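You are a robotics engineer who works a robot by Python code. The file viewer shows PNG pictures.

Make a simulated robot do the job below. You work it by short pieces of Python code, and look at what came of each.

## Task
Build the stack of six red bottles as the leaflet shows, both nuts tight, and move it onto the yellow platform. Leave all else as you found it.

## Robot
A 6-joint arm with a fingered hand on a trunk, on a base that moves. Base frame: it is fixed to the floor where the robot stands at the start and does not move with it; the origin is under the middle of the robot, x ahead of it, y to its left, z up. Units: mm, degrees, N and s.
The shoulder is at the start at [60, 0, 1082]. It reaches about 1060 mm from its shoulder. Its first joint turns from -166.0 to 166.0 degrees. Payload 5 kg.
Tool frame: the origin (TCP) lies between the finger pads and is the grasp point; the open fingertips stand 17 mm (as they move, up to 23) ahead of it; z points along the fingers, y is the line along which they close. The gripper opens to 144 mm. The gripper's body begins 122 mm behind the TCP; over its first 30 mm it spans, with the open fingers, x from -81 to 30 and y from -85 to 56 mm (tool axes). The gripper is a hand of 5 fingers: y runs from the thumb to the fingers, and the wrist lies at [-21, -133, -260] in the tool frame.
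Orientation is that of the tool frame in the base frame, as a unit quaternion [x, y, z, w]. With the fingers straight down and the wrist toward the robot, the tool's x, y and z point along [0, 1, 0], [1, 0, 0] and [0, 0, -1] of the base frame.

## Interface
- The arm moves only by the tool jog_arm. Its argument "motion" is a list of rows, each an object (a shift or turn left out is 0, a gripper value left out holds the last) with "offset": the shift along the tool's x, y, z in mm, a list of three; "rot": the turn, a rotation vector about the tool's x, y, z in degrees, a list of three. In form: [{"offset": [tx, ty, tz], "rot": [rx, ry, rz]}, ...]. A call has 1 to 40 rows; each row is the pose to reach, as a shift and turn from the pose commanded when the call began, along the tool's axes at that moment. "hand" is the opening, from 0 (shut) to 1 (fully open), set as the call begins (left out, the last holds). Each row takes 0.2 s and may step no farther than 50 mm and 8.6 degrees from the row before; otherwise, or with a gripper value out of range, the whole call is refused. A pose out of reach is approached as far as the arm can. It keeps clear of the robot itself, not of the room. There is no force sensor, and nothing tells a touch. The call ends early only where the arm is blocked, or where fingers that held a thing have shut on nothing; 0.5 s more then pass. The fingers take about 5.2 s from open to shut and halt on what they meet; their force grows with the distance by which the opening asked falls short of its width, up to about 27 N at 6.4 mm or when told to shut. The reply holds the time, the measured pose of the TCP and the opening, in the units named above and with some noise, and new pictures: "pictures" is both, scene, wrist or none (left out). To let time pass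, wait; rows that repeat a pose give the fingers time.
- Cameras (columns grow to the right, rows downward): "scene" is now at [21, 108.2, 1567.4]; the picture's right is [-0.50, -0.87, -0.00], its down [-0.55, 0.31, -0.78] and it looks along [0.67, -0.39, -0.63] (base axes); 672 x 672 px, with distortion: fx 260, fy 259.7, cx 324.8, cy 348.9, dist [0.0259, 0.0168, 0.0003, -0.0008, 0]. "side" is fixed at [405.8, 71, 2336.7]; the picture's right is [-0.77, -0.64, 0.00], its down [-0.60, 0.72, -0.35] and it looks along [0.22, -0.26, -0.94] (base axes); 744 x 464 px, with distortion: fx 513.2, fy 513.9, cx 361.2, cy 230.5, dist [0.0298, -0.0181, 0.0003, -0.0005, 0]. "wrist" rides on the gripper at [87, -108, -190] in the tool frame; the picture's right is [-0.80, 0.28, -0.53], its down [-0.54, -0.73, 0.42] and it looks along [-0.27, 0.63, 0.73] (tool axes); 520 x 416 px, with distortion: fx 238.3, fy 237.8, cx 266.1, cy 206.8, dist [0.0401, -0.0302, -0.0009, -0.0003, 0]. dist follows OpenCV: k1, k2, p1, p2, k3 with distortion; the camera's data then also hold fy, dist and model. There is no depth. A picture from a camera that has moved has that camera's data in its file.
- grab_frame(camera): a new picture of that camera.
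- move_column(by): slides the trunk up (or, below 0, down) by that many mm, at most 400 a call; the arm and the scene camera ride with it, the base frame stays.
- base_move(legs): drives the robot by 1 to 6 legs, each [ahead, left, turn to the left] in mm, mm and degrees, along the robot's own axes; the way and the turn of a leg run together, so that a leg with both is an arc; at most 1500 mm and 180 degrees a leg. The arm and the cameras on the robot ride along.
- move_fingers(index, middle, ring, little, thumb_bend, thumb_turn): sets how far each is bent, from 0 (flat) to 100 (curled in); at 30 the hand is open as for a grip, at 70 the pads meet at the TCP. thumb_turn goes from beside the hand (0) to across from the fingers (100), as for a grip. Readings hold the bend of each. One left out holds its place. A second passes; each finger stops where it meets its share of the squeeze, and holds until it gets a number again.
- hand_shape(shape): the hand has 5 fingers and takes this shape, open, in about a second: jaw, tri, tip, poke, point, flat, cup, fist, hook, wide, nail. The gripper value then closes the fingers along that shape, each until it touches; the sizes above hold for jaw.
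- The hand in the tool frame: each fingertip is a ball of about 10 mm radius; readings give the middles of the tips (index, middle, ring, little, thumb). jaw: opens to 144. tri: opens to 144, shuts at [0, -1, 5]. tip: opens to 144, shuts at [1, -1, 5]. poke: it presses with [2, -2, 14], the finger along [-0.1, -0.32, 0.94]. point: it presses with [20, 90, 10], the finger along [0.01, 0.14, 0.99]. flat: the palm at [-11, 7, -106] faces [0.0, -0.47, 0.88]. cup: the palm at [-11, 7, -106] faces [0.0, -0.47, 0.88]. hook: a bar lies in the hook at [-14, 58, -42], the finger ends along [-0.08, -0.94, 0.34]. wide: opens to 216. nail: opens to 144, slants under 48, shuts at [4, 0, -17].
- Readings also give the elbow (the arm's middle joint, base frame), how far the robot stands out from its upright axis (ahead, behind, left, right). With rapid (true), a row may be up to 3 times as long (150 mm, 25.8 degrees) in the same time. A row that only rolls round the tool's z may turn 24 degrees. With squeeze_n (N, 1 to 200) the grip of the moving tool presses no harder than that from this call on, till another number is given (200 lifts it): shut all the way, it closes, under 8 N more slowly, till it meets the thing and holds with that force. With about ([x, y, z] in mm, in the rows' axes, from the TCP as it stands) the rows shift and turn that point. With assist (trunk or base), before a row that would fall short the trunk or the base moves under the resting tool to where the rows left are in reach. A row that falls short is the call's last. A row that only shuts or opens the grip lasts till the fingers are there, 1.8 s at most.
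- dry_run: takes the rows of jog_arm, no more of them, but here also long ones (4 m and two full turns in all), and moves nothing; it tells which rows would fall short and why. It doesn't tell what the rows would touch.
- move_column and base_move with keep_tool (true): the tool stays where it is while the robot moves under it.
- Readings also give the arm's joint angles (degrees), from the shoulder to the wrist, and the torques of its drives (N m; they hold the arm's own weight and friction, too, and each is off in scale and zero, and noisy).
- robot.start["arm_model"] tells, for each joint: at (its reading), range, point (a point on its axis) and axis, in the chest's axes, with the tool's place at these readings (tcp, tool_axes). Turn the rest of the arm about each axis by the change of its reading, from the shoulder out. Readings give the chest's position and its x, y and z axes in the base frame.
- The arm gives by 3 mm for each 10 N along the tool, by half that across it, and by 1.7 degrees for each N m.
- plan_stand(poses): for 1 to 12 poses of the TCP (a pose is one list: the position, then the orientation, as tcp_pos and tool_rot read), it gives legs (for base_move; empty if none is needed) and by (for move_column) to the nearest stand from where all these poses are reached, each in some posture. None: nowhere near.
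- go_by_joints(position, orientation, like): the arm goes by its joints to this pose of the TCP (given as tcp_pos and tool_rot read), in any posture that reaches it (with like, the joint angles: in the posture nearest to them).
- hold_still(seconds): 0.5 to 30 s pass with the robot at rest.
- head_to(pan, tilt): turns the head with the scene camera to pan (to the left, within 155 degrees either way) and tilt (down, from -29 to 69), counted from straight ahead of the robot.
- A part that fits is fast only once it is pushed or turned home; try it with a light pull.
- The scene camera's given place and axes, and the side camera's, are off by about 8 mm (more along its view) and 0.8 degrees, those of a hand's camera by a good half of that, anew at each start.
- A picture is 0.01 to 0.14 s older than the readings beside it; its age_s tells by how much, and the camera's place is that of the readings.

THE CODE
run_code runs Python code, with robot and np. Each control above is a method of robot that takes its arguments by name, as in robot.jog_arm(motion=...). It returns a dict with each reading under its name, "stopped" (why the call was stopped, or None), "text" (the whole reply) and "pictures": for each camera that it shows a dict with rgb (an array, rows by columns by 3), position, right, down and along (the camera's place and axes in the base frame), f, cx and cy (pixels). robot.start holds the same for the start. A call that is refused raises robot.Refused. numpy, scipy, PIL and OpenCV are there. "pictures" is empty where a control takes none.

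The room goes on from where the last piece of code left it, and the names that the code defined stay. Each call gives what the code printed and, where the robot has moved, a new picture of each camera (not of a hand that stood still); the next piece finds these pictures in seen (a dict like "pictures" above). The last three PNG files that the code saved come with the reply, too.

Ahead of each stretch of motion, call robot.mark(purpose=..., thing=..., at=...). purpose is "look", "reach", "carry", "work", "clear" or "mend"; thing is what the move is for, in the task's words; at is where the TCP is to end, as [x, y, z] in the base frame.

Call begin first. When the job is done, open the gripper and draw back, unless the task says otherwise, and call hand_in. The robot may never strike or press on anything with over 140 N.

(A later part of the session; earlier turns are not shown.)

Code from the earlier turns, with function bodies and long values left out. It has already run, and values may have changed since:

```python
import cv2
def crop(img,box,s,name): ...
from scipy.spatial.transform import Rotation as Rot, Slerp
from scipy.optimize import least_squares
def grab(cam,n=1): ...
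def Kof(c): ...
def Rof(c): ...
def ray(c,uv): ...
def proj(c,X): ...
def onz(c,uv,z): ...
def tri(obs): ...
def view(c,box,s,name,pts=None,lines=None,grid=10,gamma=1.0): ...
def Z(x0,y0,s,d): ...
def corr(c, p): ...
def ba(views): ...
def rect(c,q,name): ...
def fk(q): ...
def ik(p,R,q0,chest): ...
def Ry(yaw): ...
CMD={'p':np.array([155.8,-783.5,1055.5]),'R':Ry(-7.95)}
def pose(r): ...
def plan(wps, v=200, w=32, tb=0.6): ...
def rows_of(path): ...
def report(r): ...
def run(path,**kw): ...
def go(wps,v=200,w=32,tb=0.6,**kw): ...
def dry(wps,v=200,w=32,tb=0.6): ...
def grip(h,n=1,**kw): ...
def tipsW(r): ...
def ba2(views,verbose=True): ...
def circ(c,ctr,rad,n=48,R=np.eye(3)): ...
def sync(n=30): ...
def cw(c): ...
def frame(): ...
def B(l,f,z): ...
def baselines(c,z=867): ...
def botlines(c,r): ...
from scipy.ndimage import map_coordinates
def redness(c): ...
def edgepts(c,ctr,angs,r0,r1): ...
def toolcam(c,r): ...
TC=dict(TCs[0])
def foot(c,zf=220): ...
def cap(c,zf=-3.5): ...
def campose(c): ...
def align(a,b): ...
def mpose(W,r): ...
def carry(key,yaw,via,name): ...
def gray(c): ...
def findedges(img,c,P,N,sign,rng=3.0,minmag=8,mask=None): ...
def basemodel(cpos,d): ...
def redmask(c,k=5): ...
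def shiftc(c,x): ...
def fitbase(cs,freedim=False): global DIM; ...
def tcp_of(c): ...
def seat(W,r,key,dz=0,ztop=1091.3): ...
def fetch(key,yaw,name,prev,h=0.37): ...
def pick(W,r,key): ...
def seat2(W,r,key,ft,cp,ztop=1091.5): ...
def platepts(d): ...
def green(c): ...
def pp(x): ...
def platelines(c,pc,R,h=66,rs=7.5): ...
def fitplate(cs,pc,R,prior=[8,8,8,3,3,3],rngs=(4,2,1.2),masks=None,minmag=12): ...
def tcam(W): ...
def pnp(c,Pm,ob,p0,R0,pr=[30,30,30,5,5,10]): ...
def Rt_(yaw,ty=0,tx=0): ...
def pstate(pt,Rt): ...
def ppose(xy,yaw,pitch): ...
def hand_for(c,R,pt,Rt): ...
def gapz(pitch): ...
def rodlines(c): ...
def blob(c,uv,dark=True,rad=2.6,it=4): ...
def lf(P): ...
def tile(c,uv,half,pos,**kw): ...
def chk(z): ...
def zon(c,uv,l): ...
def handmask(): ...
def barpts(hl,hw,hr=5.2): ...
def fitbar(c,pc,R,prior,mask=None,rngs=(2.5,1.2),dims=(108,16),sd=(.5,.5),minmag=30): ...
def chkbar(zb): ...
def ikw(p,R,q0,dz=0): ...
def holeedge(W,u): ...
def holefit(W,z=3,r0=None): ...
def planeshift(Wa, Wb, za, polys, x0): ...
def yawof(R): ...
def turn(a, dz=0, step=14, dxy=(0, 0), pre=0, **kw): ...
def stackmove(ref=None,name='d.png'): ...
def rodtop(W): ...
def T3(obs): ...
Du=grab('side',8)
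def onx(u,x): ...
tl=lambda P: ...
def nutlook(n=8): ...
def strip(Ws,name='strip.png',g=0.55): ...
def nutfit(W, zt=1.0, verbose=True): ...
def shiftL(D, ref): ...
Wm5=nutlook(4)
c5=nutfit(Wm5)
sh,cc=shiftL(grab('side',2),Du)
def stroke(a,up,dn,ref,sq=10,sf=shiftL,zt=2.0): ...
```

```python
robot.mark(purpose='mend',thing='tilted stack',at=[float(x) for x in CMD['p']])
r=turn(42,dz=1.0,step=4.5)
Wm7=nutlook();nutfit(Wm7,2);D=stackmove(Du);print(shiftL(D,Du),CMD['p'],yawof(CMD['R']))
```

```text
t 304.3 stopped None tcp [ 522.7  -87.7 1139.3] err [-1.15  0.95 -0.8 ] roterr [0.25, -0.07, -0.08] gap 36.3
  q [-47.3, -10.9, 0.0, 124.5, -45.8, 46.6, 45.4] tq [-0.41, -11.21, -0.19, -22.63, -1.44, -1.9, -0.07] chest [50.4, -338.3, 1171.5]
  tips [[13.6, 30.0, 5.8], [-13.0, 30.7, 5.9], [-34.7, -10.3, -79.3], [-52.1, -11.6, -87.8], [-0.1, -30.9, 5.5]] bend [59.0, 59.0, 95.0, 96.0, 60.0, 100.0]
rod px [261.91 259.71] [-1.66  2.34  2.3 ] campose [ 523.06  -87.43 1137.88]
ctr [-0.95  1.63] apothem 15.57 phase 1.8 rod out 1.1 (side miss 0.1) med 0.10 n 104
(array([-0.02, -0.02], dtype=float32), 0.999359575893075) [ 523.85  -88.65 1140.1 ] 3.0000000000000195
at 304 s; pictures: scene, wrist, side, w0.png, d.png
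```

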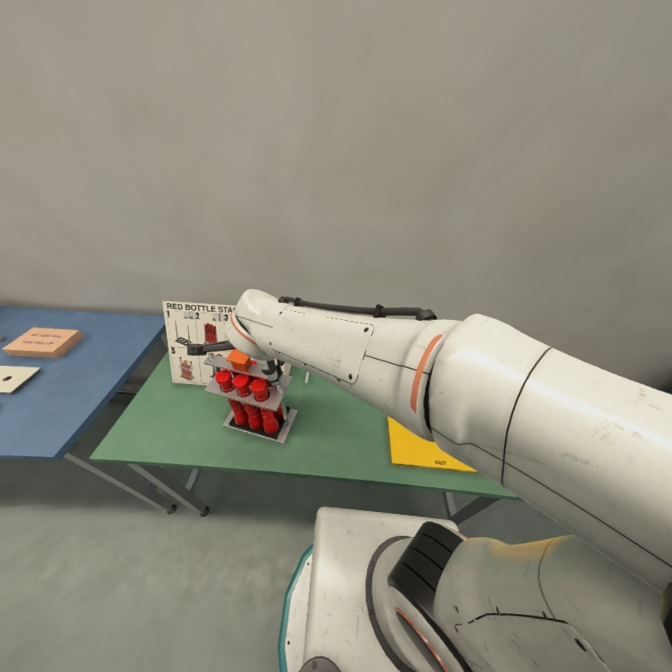

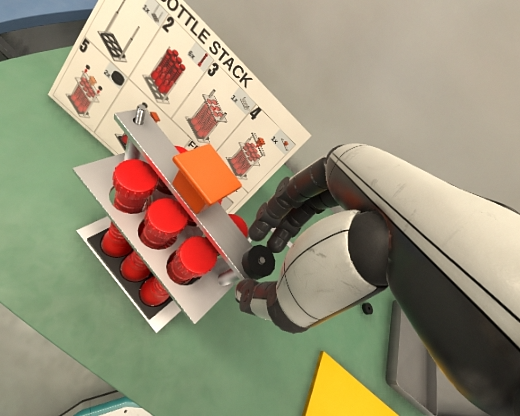

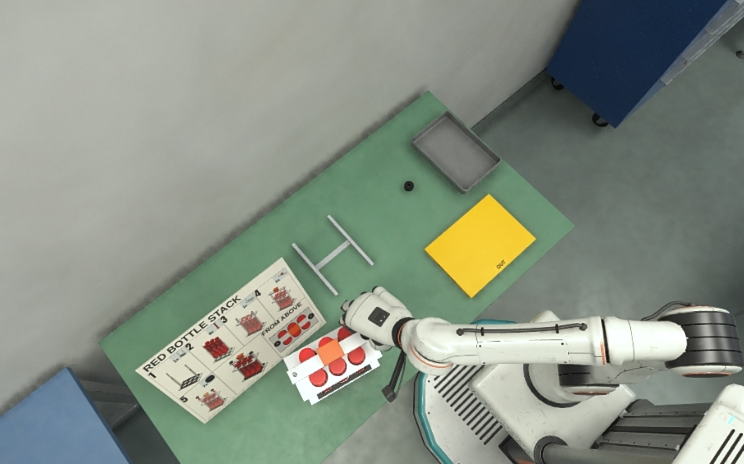

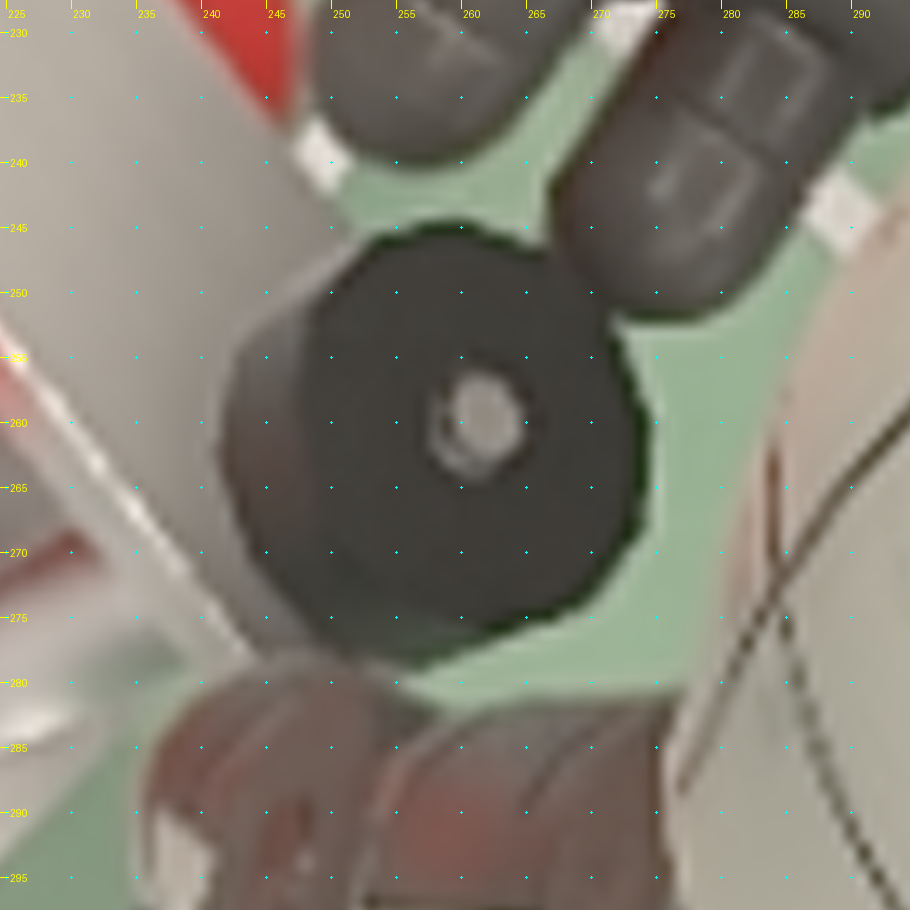

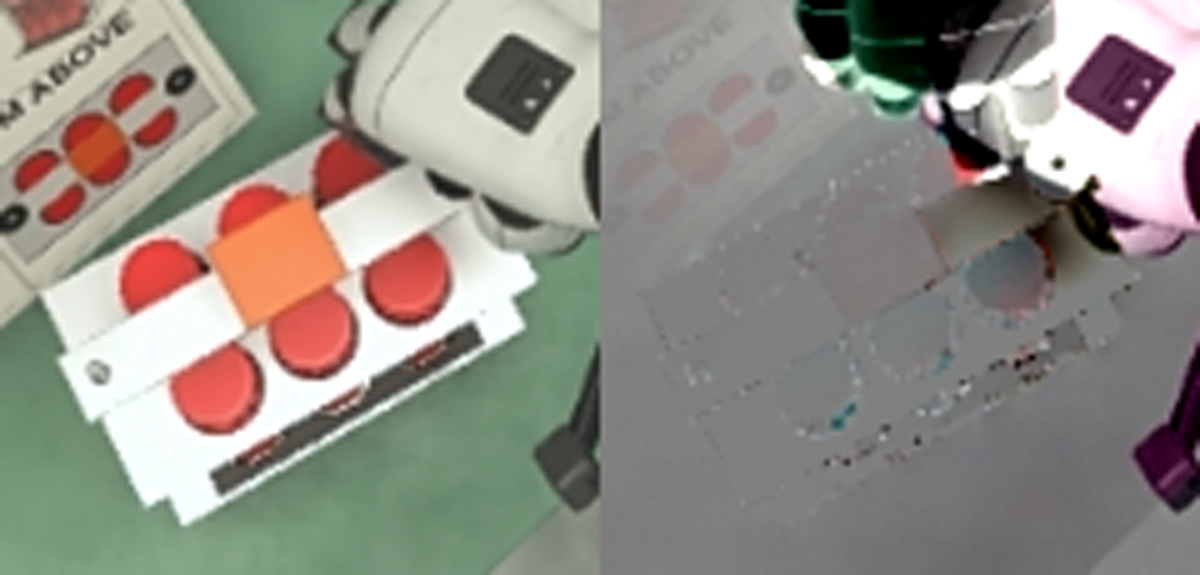

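```python
cN=np.array([-0.95,1.63])
for z in (16,18,20,22):
    a,b=onz(TC,(235,266.5),z)[:2],onz(TC,(225,252.5),z)[:2];c_,d_=onz(TC,(246.5,237.5),z)[:2],onz(TC,(238,228),z)[:2]
    n=np.array([-np.sin(np.radians(22.6)),np.cos(np.radians(22.6))]);print(z,[round((q-cN)@n,1) for q in (a,b,c_,d_)])
for z in (13,14,15,16): print(z,[round(np.linalg.norm(onz(TC,u,z)[:2]-cN),1) for u in ((241.4,262),(242.3,267.5),(242.8,254.5),(245.5,272))])
robot.mark(purpose='work',thing='first nut',at=[524,-88,1138])
r=grip(0.0,1,squeeze_n=10)
r=turn(188,dz=-0.4,step=16)
Wm8=nutlook();nutfit(Wm8,2);D=stackmove(Du);print(shiftL(D,Du));strip([Wm7,Wm8])
```

```text
16 [np.float64(-19.2), np.float64(-18.3), np.float64(12.4), np.float64(11.4)]
18 [np.float64(-18.1), np.float64(-17.3), np.float64(13.7), np.float64(12.7)]
20 [np.float64(-17.1), np.float64(-16.2), np.float64(15.1), np.float64(14.1)]
22 [np.float64(-16.0), np.float64(-15.1), np.float64(16.5), np.float64(15.5)]
13 [np.float64(16.3), np.float64(16.5), np.float64(16.2), np.float64(15.7)]
14 [np.float64(15.8), np.float64(15.9), np.float64(15.9), np.float64(15.1)]
15 [np.float64(15.3), np.float64(15.4), np.float64(15.6), np.float64(14.5)]
16 [np.float64(14.7), np.float64(14.8), np.float64(15.3), np.float64(14.0)]
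t 305.8 stopped None tcp [ 522.9  -87.6 1139.4] err [-0.95  1.05 -0.7 ] roterr [0.0, -0.16, 0.08] gap 23.4
  q [-47.3, -10.8, 0.0, 124.4, -45.8, 46.6, 45.2] tq [0.19, -11.12, -0.19, -23.52, -1.45, -2.04, -0.08] chest [50.4, -338.3, 1171.5]
  tips [[12.1, 19.5, 5.9], [-11.0, 20.2, 5.2], [-35.0, -9.7, -86.0], [-51.5, -10.8, -94.0], [-0.1, -23.9, 4.2]] bend [64.0, 65.0, 98.0, 100.0, 63.0, 100.0]
t 308.9 stopped None tcp [ 523.7  -87.8 1138. ] err [-0.15  0.85 -1.7 ] roterr [-0.32, 0.18, -0.27] gap 21.4
  q [-34.1, 28.7, 0.0, 75.7, -33.1, 137.4, 159.9] tq [-0.04, -20.13, -0.12, -18.27, 1.31, 2.41, -0.14] chest [50.5, -338.8, 1171.9]
  tips [[12.9, 20.1, 5.7], [-13.2, 19.6, 5.2], [-34.9, -6.0, -93.2], [-51.9, -8.6, -100.0], [-0.9, -23.4, 4.3]] bend [64.0, 65.0, 100.0, 100.0, 63.0, 100.0]
rod px [261.88 259.55] [-1.56  2.47  2.3 ] campose [ 523.92  -87.14 1137.12]
ctr [-0.88  1.61] apothem 15.55 phase 1.4 rod out 1.3 (side miss 0.0) med 0.19 n 100
(array([-0.  , -0.02], dtype=float32), 0.9994425811356556)
at 309 s; pictures: scene, wrist, side, w0.png, d.png, strip.png
```

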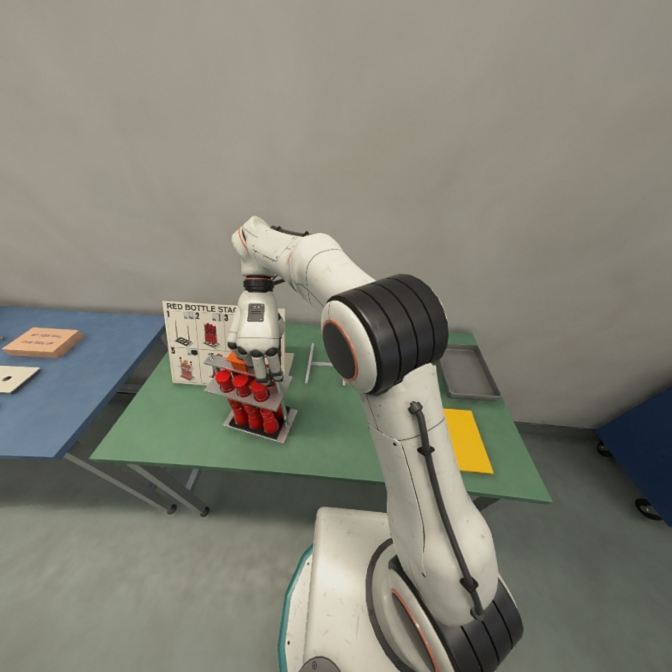

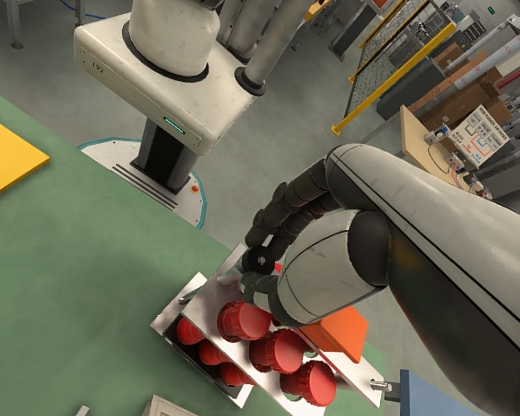

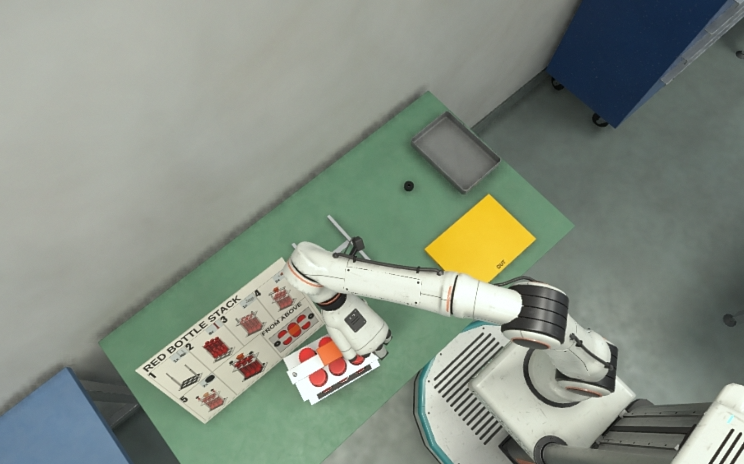

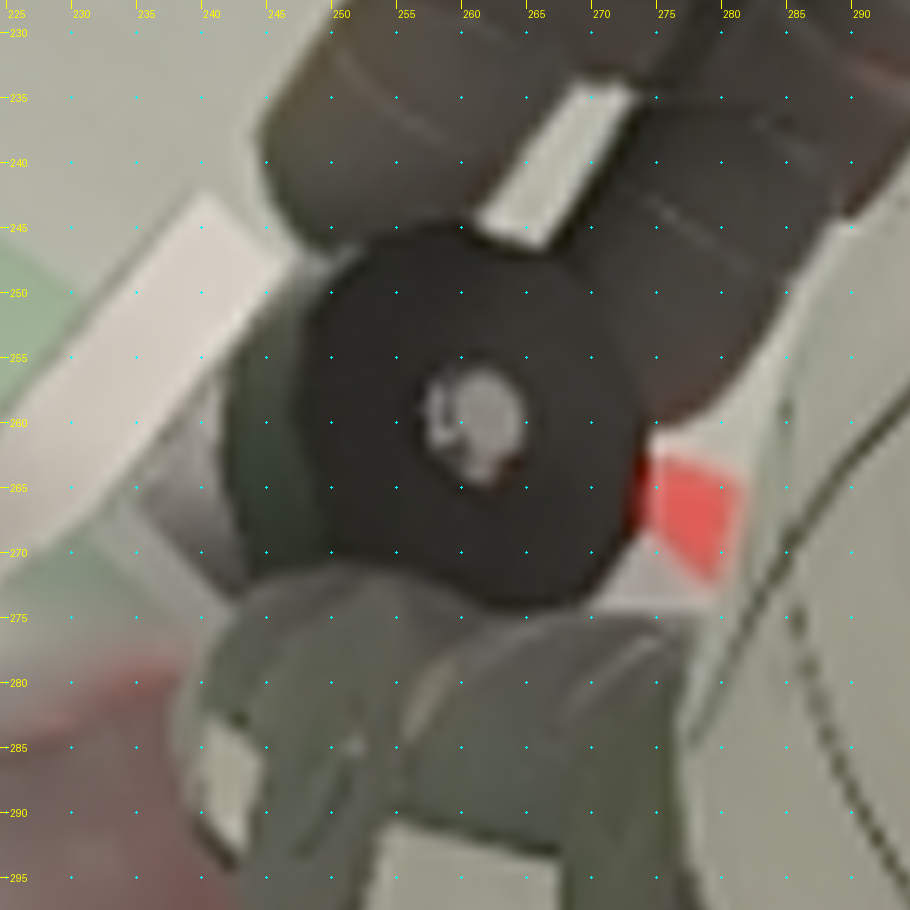

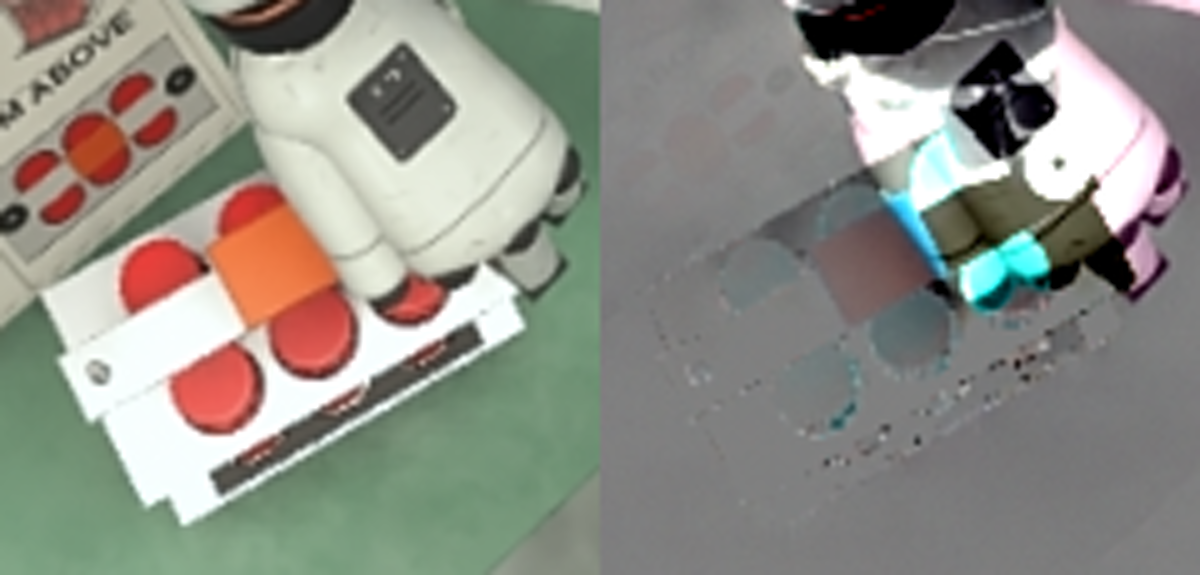

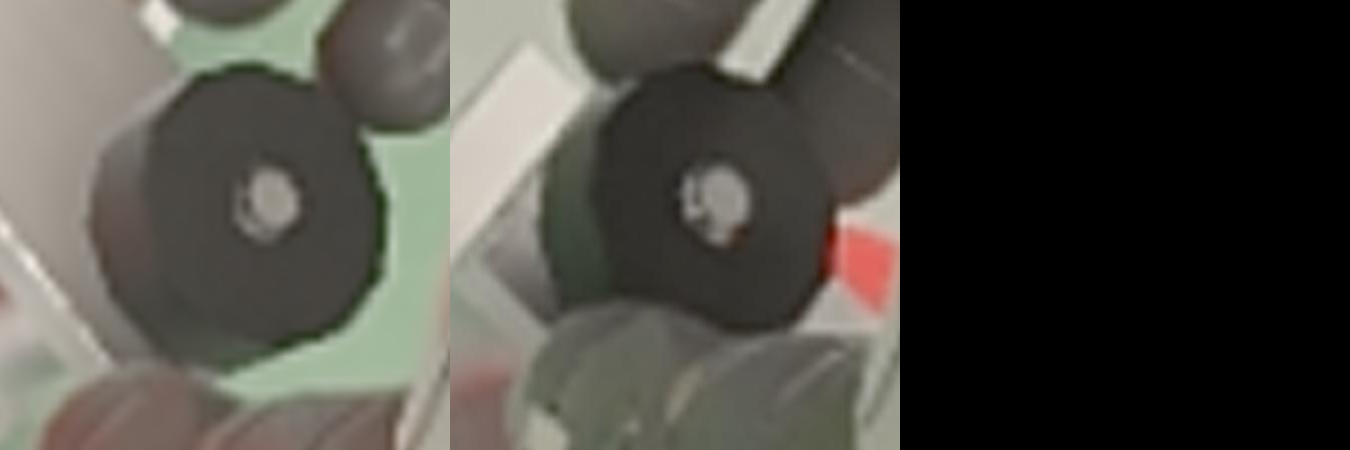

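```python
def windback(a,zend,lift=10,step=18,dxy=(0,0)):
    n=int(np.ceil(abs(a)/step))+2;w=np.ones(n);w[[0,-1]]=.3;w[[1,-2]]=.7;s=np.r_[np.cumsum(w)/w.sum(),1]
    p,R=CMD['p'].copy(),CMD['R'].copy();h=np.ones(n+1);h[0]=.5;h[1]=.9;h[-3]=.85;h[-2]=.4;h[-1]=0
    return run([(p+k*np.array([*dxy,zend-p[2]])+[0,0,lift*hh],R@Rot.from_euler('z',-a*k,degrees=True).as_matrix()) for k,hh in zip(s,h)])
def stroke(a,z0,dn,ref,sq=10,sf=shiftL,zt=3.0,b=None,dxy=(0,0)):
    r=grip(0.28,1)
    r=windback(a,z0,dxy=dxy)
    Wa=nutlook(4);c5=nutfit(Wa,zt);sh,cc=sf(grab('side',2),ref);print(sh,cc)
    if np.linalg.norm(c5[0][:2]-[-0.7,1.3])<2.8 and np.linalg.norm(sh)<0.7:
        r=grip(0.0,1,squeeze_n=sq)
        r=turn(b or a,dz=-dn,step=16)
        Wb=nutlook();nutfit(Wb,zt);D=stackmove(ref);print(sf(D,ref));strip([Wa,Wb]);return Wa,Wb
    return Wa,None
Wm9,Wm10=stroke(230,1139.8,0.6,Du)
```

```text
t 310.4 stopped None tcp [ 524.1  -87.6 1138. ] err [ 0.25  1.05 -1.7 ] roterr [0.0, -0.0, 0.06] gap 42.0
  q [-34.1, 28.6, 0.0, 75.9, -32.9, 137.1, 159.7] tq [-0.22, -20.03, -0.32, -18.03, 1.07, 2.59, -0.07] chest [50.6, -338.6, 1171.9]
  tips [[11.9, 30.4, 5.9], [-12.6, 30.1, 5.2], [-35.9, -9.2, -83.3], [-51.9, -12.8, -89.0], [0.0, -32.0, 4.1]] bend [59.0, 59.0, 97.0, 97.0, 58.0, 100.0]
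Traceback (most recent call last):
  File "code111", line 14, in <module>
    Wm9,Wm10=stroke(230,1139.8,0.6,Du)
             ~~~~~~^^^^^^^^^^^^^^^^^^^
  File "code111", line 7, in stroke
    r=windback(a,z0,dxy=dxy)
  File "code111", line 4, in windback
    return run([(p+k*np.array([*dxy,zend-p[2]])+[0,0,lift*hh],R@Rot.from_euler('z',-a*k,degrees=True).as_matrix()) for k,hh in zip(s,h)])
  File "code10", line 27, in run
    r=robot.jog_arm(motion=rows_of(path),**kw)
Refused: row 2 steps farther than a row can; nothing moved
at 310 s; pictures: scene, wrist, side
```

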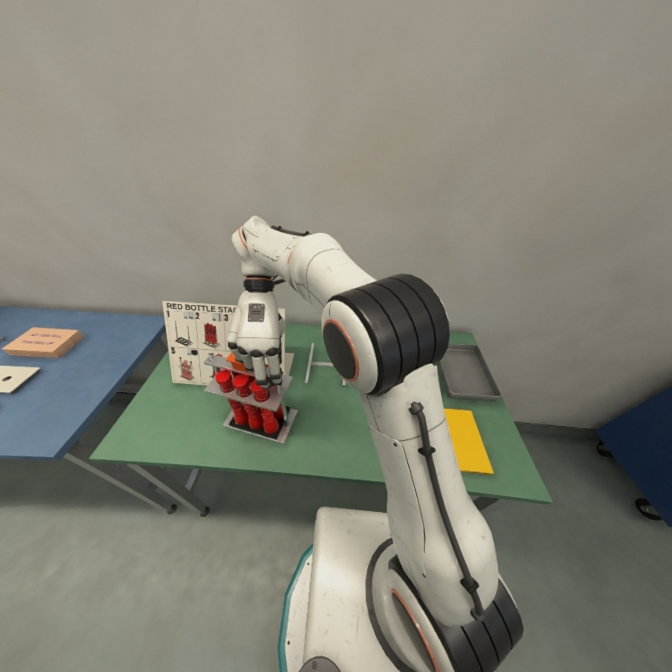

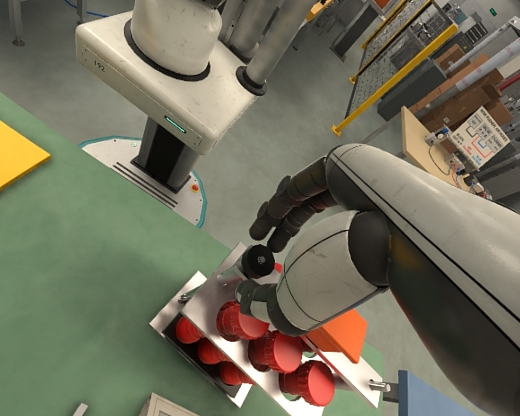

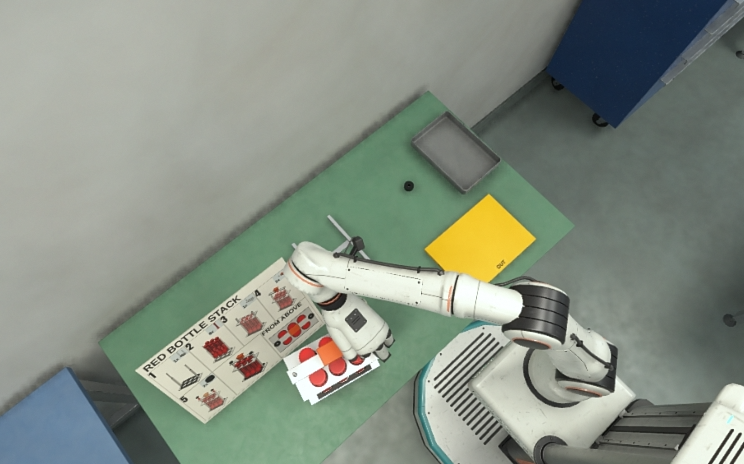

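```python
def windback(a,zend,lift=10,step=18,dxy=(0,0)):
    m=int(np.ceil((a-22)/step));da=np.r_[3,8,np.full(m,(a-22)/m),8,3,0];s=np.cumsum(da)
    h=np.r_[.5,1,np.ones(m),.9,.5,0];k=np.r_[0,0,np.zeros(m),.4,.8,1]
    p,R=CMD['p'].copy(),CMD['R'].copy()
    return run([(p+kk*np.array([*dxy,zend-p[2]])+[0,0,lift*hh],R@Rot.from_euler('z',-an,degrees=True).as_matrix()) for an,hh,kk in zip(s,h,k)])
def stroke(a,z0,dn,ref,sq=10,sf=shiftL,zt=3.0,b=None,dxy=(0,0),opened=False):
    if not opened: r=grip(0.28,1)
    r=windback(a,z0,dxy=dxy)
    Wa=nutlook(4);c5=nutfit(Wa,zt);sh,cc=sf(grab('side',2),ref);print(sh,cc)
    if np.linalg.norm(c5[0][:2]-[-0.7,1.3])<2.8 and np.linalg.norm(sh)<0.7:
        r=grip(0.0,1,squeeze_n=sq)
        r=turn(b or a,dz=-dn,step=16)
        Wb=nutlook();nutfit(Wb,zt);D=stackmove(ref);print(sf(D,ref));strip([Wa,Wb]);return Wa,Wb
    return Wa,None
Wm9,Wm10=stroke(230,1139.8,0.6,Du,opened=True)
```

```text
t 314.6 stopped None tcp [ 523.   -88.5 1137.6] err [-0.85  0.15 -2.2 ] roterr [0.09, 0.21, 0.08] gap 42.0
  q [-32.0, -10.4, 0.0, 123.9, 13.1, 39.0, -46.7] tq [-0.68, -10.69, 0.15, -23.14, 0.89, -1.86, -0.07] chest [49.1, -339.3, 1171.8]
  tips [[11.9, 30.4, 5.9], [-12.6, 30.1, 5.2], [-35.3, -10.0, -79.0], [-51.4, -12.3, -88.8], [0.0, -32.0, 4.1]] bend [59.0, 59.0, 95.0, 96.0, 58.0, 100.0]
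rod px [258.09 260.6 ] [ 1.88 -0.69  2.3 ] campose [ 522.52  -88.76 1137.74]
ctr [-0.97  2.36] apothem 15.57 phase 21.0 rod out -5.4 (side miss 0.3) med 0.11 n 104
[-0.   -0.02] 0.9994300164745568
t 316.3 stopped None tcp [ 522.9  -88.5 1137.4] err [-0.95  0.15 -2.4 ] roterr [-0.06, 0.15, -0.03] gap 25.8
  q [-32.0, -10.4, 0.0, 123.9, 13.1, 39.0, -46.6] tq [-0.32, -11.46, -0.41, -23.05, 0.95, -1.85, -0.14] chest [49.1, -339.4, 1171.8]
  tips [[12.3, 21.1, 4.4], [-12.3, 20.3, 5.1], [-35.0, -9.9, -84.9], [-51.2, -10.2, -93.8], [0.9, -22.7, 3.5]] bend [64.0, 64.0, 98.0, 99.0, 63.0, 100.0]
t 320.2 stopped None tcp [ 523.8  -88.9 1138. ] err [-0.05 -0.25 -1.2 ] roterr [-0.64, 0.19, -0.27] gap 23.1
  q [-34.2, 28.8, 0.0, 75.7, -33.3, 137.3, 160.2] tq [0.31, -19.66, -0.3, -17.25, 0.95, 2.6, -0.06] chest [49.8, -338.8, 1171.3]
  tips [[12.1, 19.7, 5.3], [-12.9, 20.9, 6.5], [-35.7, -6.1, -93.2], [-53.6, -8.5, -99.8], [-0.9, -24.0, 3.9]] bend [64.0, 64.0, 100.0, 100.0, 63.0, 100.0]
rod px [262.13 259.4 ] [-1.76  2.76  2.3 ] campose [ 524.41  -88.45 1136.26]
ctr [-1.62  2.28] apothem 15.57 phase 21.1 rod out 1.4 (side miss 0.2) med 0.16 n 103
(array([ 0.01, -0.03], dtype=float32), 0.9993956388954431)
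at 320 s; pictures: scene, wrist, side, w0.png, d.png, strip.png
```

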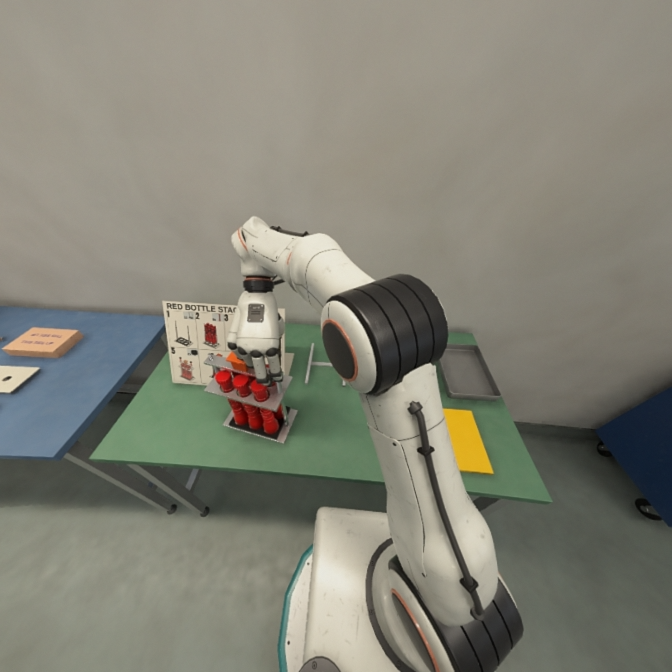

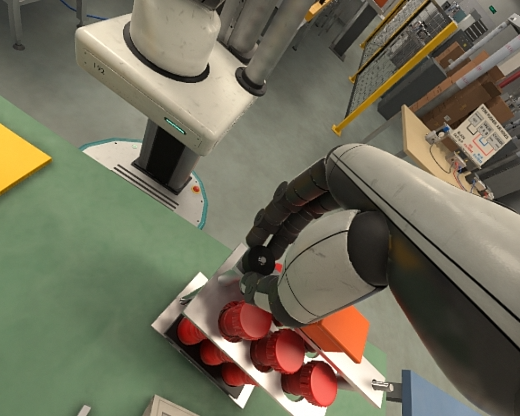

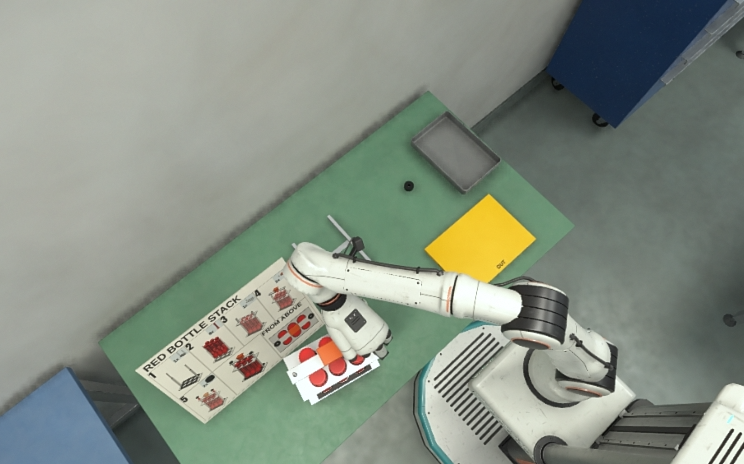

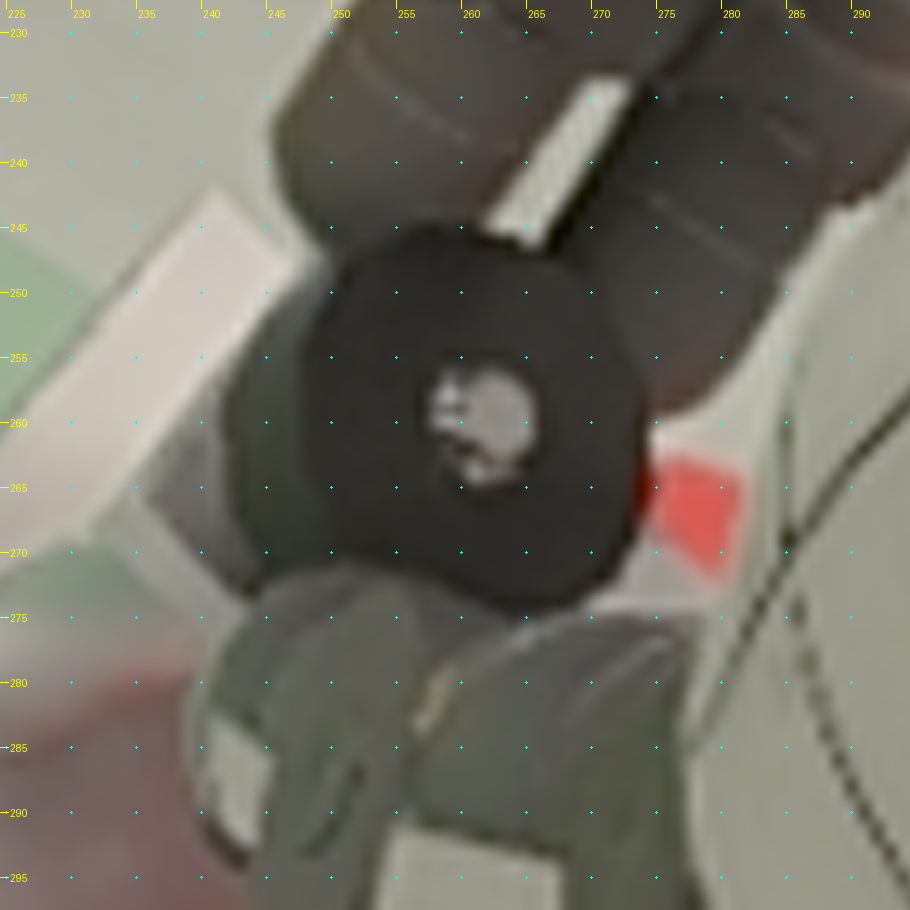

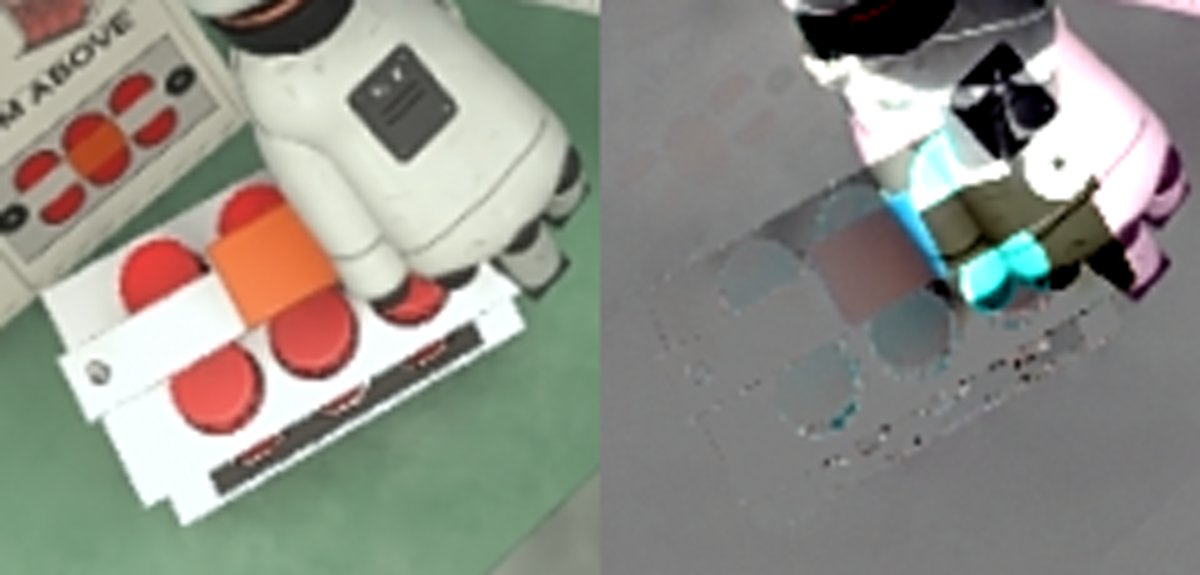

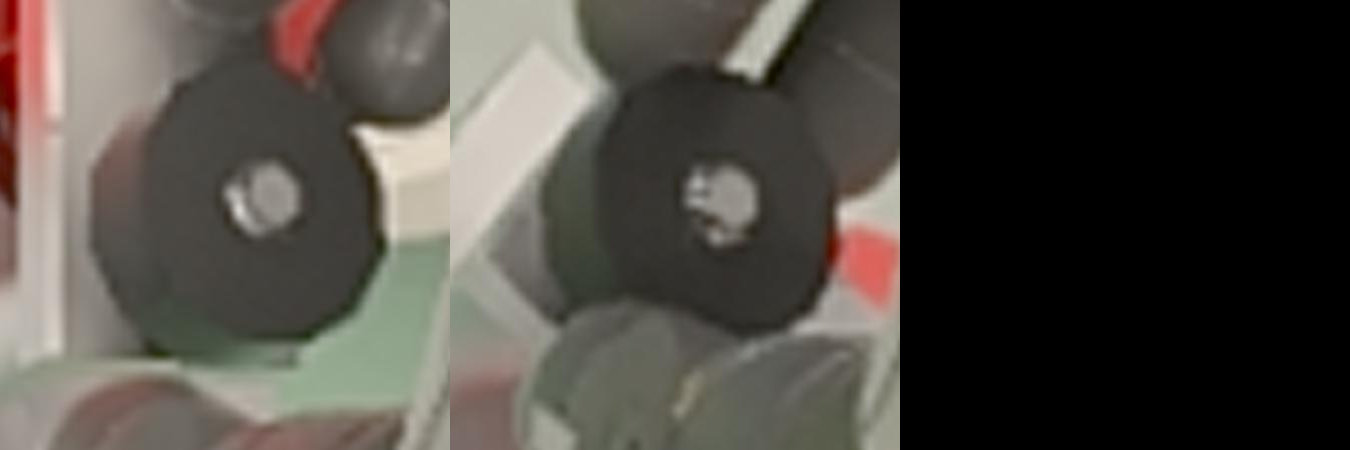

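```python
Wm11,Wm12=stroke(230,1139.3,0.5,Du)
```

```text
t 321.7 stopped None tcp [ 523.9  -88.5 1137.9] err [ 0.05  0.15 -1.3 ] roterr [-0.16, 0.01, -0.11] gap 39.8
  q [-34.1, 28.6, 0.0, 76.0, -32.8, 137.0, 160.0] tq [-0.01, -19.85, -0.17, -18.36, 1.05, 2.62, -0.1] chest [49.8, -338.7, 1171.3]
  tips [[12.6, 30.7, 6.1], [-13.5, 31.1, 6.1], [-35.1, -8.8, -80.0], [-51.8, -11.4, -88.7], [0.1, -31.2, 4.6]] bend [59.0, 59.0, 96.0, 96.0, 59.0, 100.0]
t 325.9 stopped None tcp [ 523.1  -88.  1136.4] err [-0.75  0.65 -2.9 ] roterr [-0.09, -0.21, 0.08] gap 40.1
  q [-32.2, -10.4, 0.0, 124.1, 13.0, 38.5, -46.3] tq [0.36, -11.62, -0.37, -23.13, 0.82, -1.95, -0.05] chest [49.7, -338.2, 1172.2]
  tips [[12.6, 30.7, 6.1], [-13.5, 31.1, 6.1], [-34.9, -10.0, -78.8], [-51.8, -11.4, -88.7], [0.1, -31.2, 4.6]] bend [59.0, 59.0, 95.0, 96.0, 59.0, 100.0]
rod px [257.59 260.62] [ 2.37 -0.99  2.3 ] campose [ 523.17  -88.82 1137.56]
ctr [-0.92  1.17] apothem 15.52 phase 11.2 rod out -4.8 (side miss 1.2) med 0.13 n 98
[ 0.01 -0.03] 0.999399038151732
t 327.6 stopped None tcp [ 523.3  -88.  1136.3] err [-0.55  0.65 -3.  ] roterr [-0.09, -0.21, 0.08] gap 22.0
  q [-32.1, -10.4, 0.0, 124.1, 13.1, 38.4, -46.3] tq [-0.24, -11.43, -0.35, -22.87, 0.89, -1.76, -0.14] chest [49.8, -338.2, 1172.2]
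  tips [[12.0, 19.6, 5.9], [-11.8, 19.7, 6.4], [-35.3, -9.6, -85.8], [-50.6, -9.6, -94.3], [-0.6, -24.1, 4.2]] bend [64.0, 64.0, 99.0, 100.0, 63.0, 100.0]
t 331.6 stopped None tcp [ 522.7  -89.1 1137.3] err [-1.15 -0.45 -1.5 ] roterr [-0.64, 0.19, -0.43] gap 19.0
  q [-34.2, 28.9, 0.0, 75.7, -33.2, 137.4, 160.2] tq [0.42, -19.89, -0.34, -17.8, 1.25, 2.56, -0.13] chest [49.9, -338.3, 1171.5]
  tips [[11.9, 18.4, 6.4], [-11.6, 20.3, 6.5], [-36.2, -5.8, -92.6], [-53.0, -8.2, -99.7], [0.1, -22.2, 4.6]] bend [65.0, 64.0, 100.0, 100.0, 64.0, 100.0]
rod px [260.94 259.6 ] [-0.62  1.88  2.3 ] campose [ 525.49  -87.93 1135.98]
ctr [-0.72  1.36] apothem 15.50 phase 7.6 rod out 1.2 (side miss 0.4) med 0.19 n 93
(array([-0.04, -0.01], dtype=float32), 0.9990027145663994)
at 332 s; pictures: scene, wrist, side, w0.png, d.png, strip.png
```

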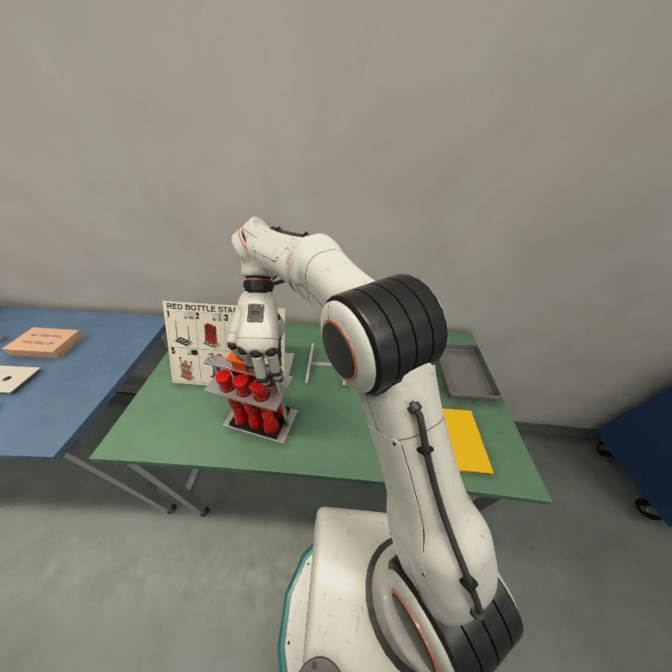

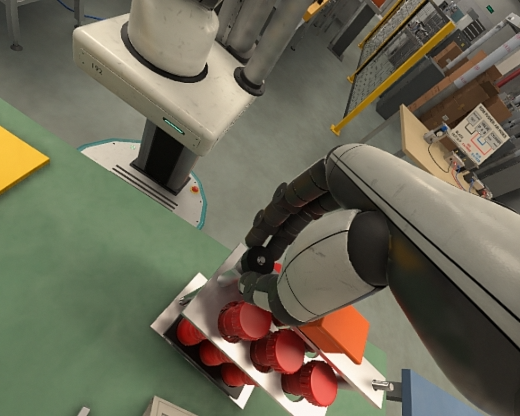

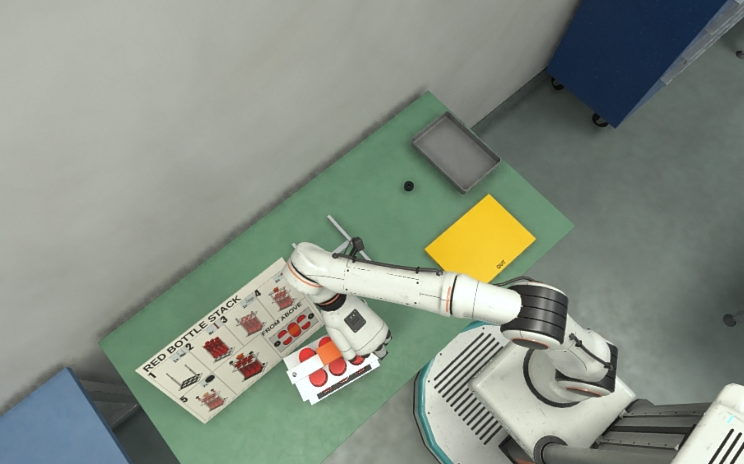

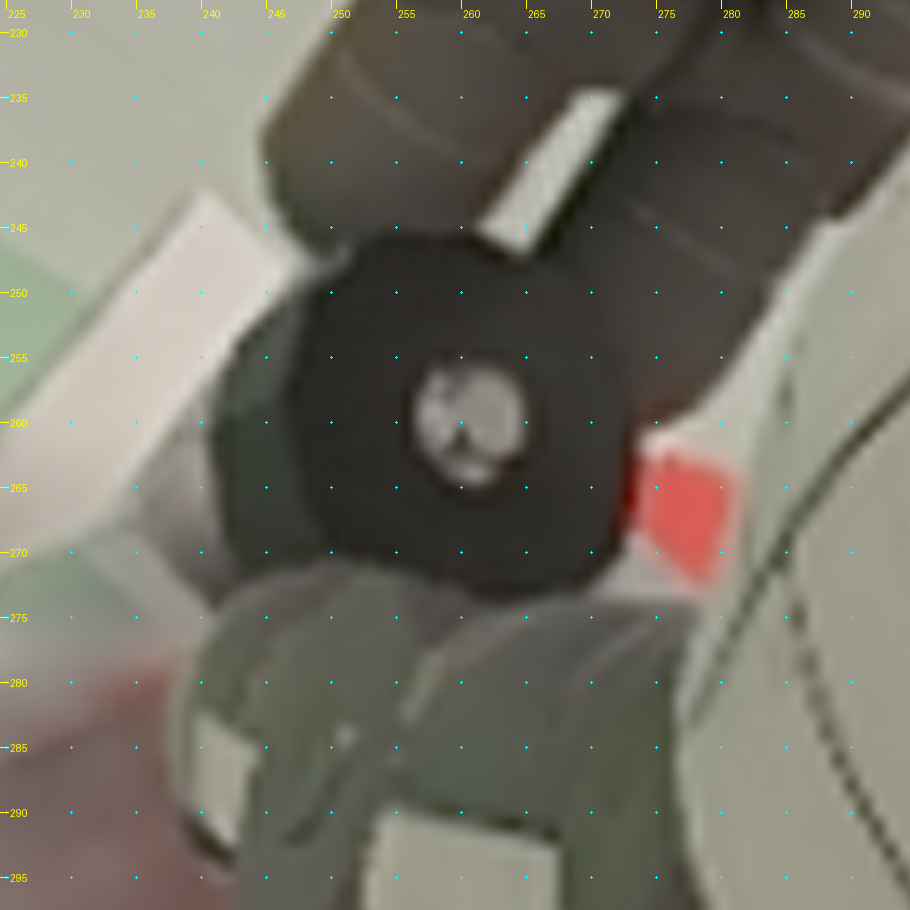

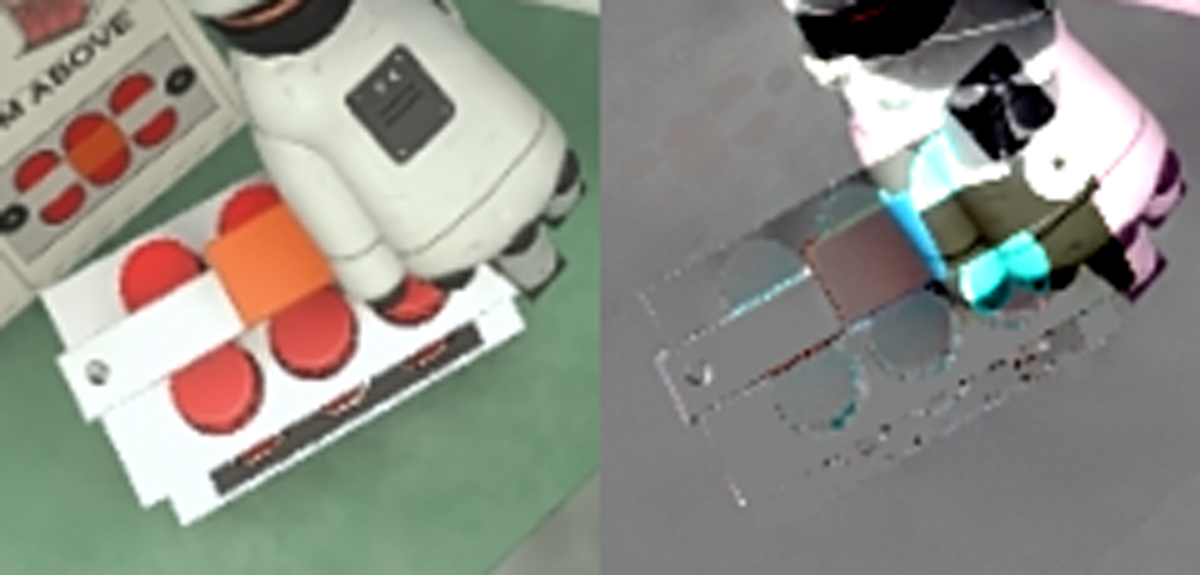

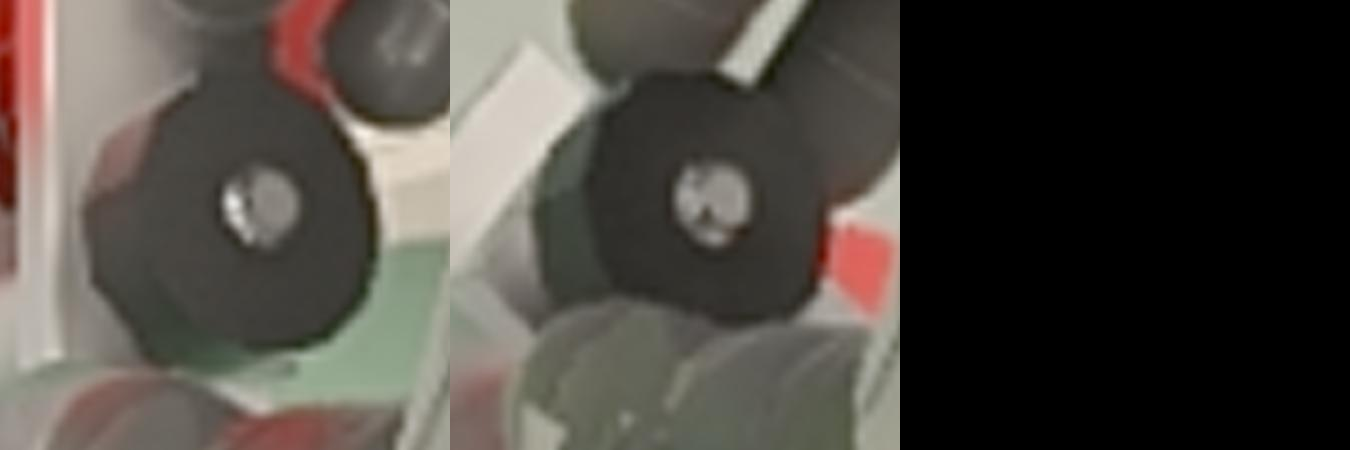

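```python
Wm13,Wm14=stroke(230,1139.2,0.4,Du,zt=3.5)
```

```text
t 333.2 stopped None tcp [ 522.9  -89.1 1137.2] err [-0.95 -0.45 -1.6 ] roterr [-0.48, 0.18, -0.19] gap 38.0
  q [-34.1, 28.8, 0.0, 75.8, -33.0, 137.2, 160.0] tq [-0.14, -19.92, -0.29, -18.19, 1.02, 2.62, -0.12] chest [49.9, -338.3, 1171.6]
  tips [[13.4, 30.3, 6.0], [-11.9, 30.6, 5.5], [-34.7, -8.5, -79.6], [-51.8, -11.2, -88.5], [0.4, -31.0, 5.5]] bend [59.0, 58.0, 96.0, 97.0, 60.0, 100.0]
t 337.3 stopped None tcp [ 522.9  -88.5 1138.2] err [-0.95  0.15 -1.  ] roterr [-0.09, -0.21, 0.23] gap 37.7
  q [-32.1, -10.4, 0.0, 124.0, 13.0, 38.7, -46.6] tq [0.13, -11.45, -0.26, -23.07, 0.83, -1.83, -0.11] chest [49.7, -340.0, 1171.9]
  tips [[13.4, 30.3, 6.0], [-11.9, 30.6, 5.5], [-35.7, -10.3, -79.1], [-51.9, -11.5, -88.4], [0.4, -31.0, 5.5]] bend [59.0, 58.0, 95.0, 96.0, 60.0, 100.0]
rod px [257.48 261.24] [ 2.25 -1.62  2.3 ] campose [ 522.61  -88.64 1137.56]
ctr [-0.21  1.06] apothem 15.43 phase 28.9 rod out -4.1 (side miss 0.3) med 0.11 n 87
[-0.05 -0.02] 0.9990267166697311
t 338.8 stopped None tcp [ 522.6  -89.  1138. ] err [-1.25 -0.35 -1.2 ] roterr [0.06, -0.15, -0.03] gap 20.7
  q [-32.0, -10.5, 0.0, 124.1, 13.2, 38.6, -46.6] tq [-0.32, -11.37, -0.34, -23.16, 0.65, -1.96, -0.08] chest [49.6, -340.0, 1171.9]
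  tips [[12.1, 19.1, 5.6], [-13.7, 21.4, 5.9], [-35.0, -10.5, -86.5], [-51.7, -10.4, -95.1], [-0.1, -22.6, 4.5]] bend [64.0, 64.0, 98.0, 100.0, 64.0, 100.0]
t 342.8 stopped None tcp [ 521.3  -87.9 1136.4] err [-2.55  0.75 -2.4 ] roterr [-0.63, 0.51, -0.35] gap 14.0
  q [-34.1, 28.9, 0.0, 75.9, -33.2, 137.5, 160.2] tq [1.72, -20.49, -0.16, -18.7, -0.19, 1.31, -0.09] chest [49.9, -338.4, 1170.7]
  tips [[11.5, 16.5, 5.9], [-14.1, 11.6, 2.8], [-34.3, -6.7, -92.9], [-52.7, -8.3, -99.9], [0.4, -7.7, 1.4]] bend [67.0, 70.0, 100.0, 100.0, 66.0, 100.0]
rod px [262.35 251.53] [ 0.9  10.47  2.3 ] campose [ 523.1   -88.27 1135.45]
ctr [-0.57  9.53] apothem 13.01 phase 23.7 rod out 1.1 (side miss 1.7) med 0.14 n 30
(array([9., 9.]), 0)
at 344 s; pictures: scene, wrist, side, w0.png, d.png, strip.png
```

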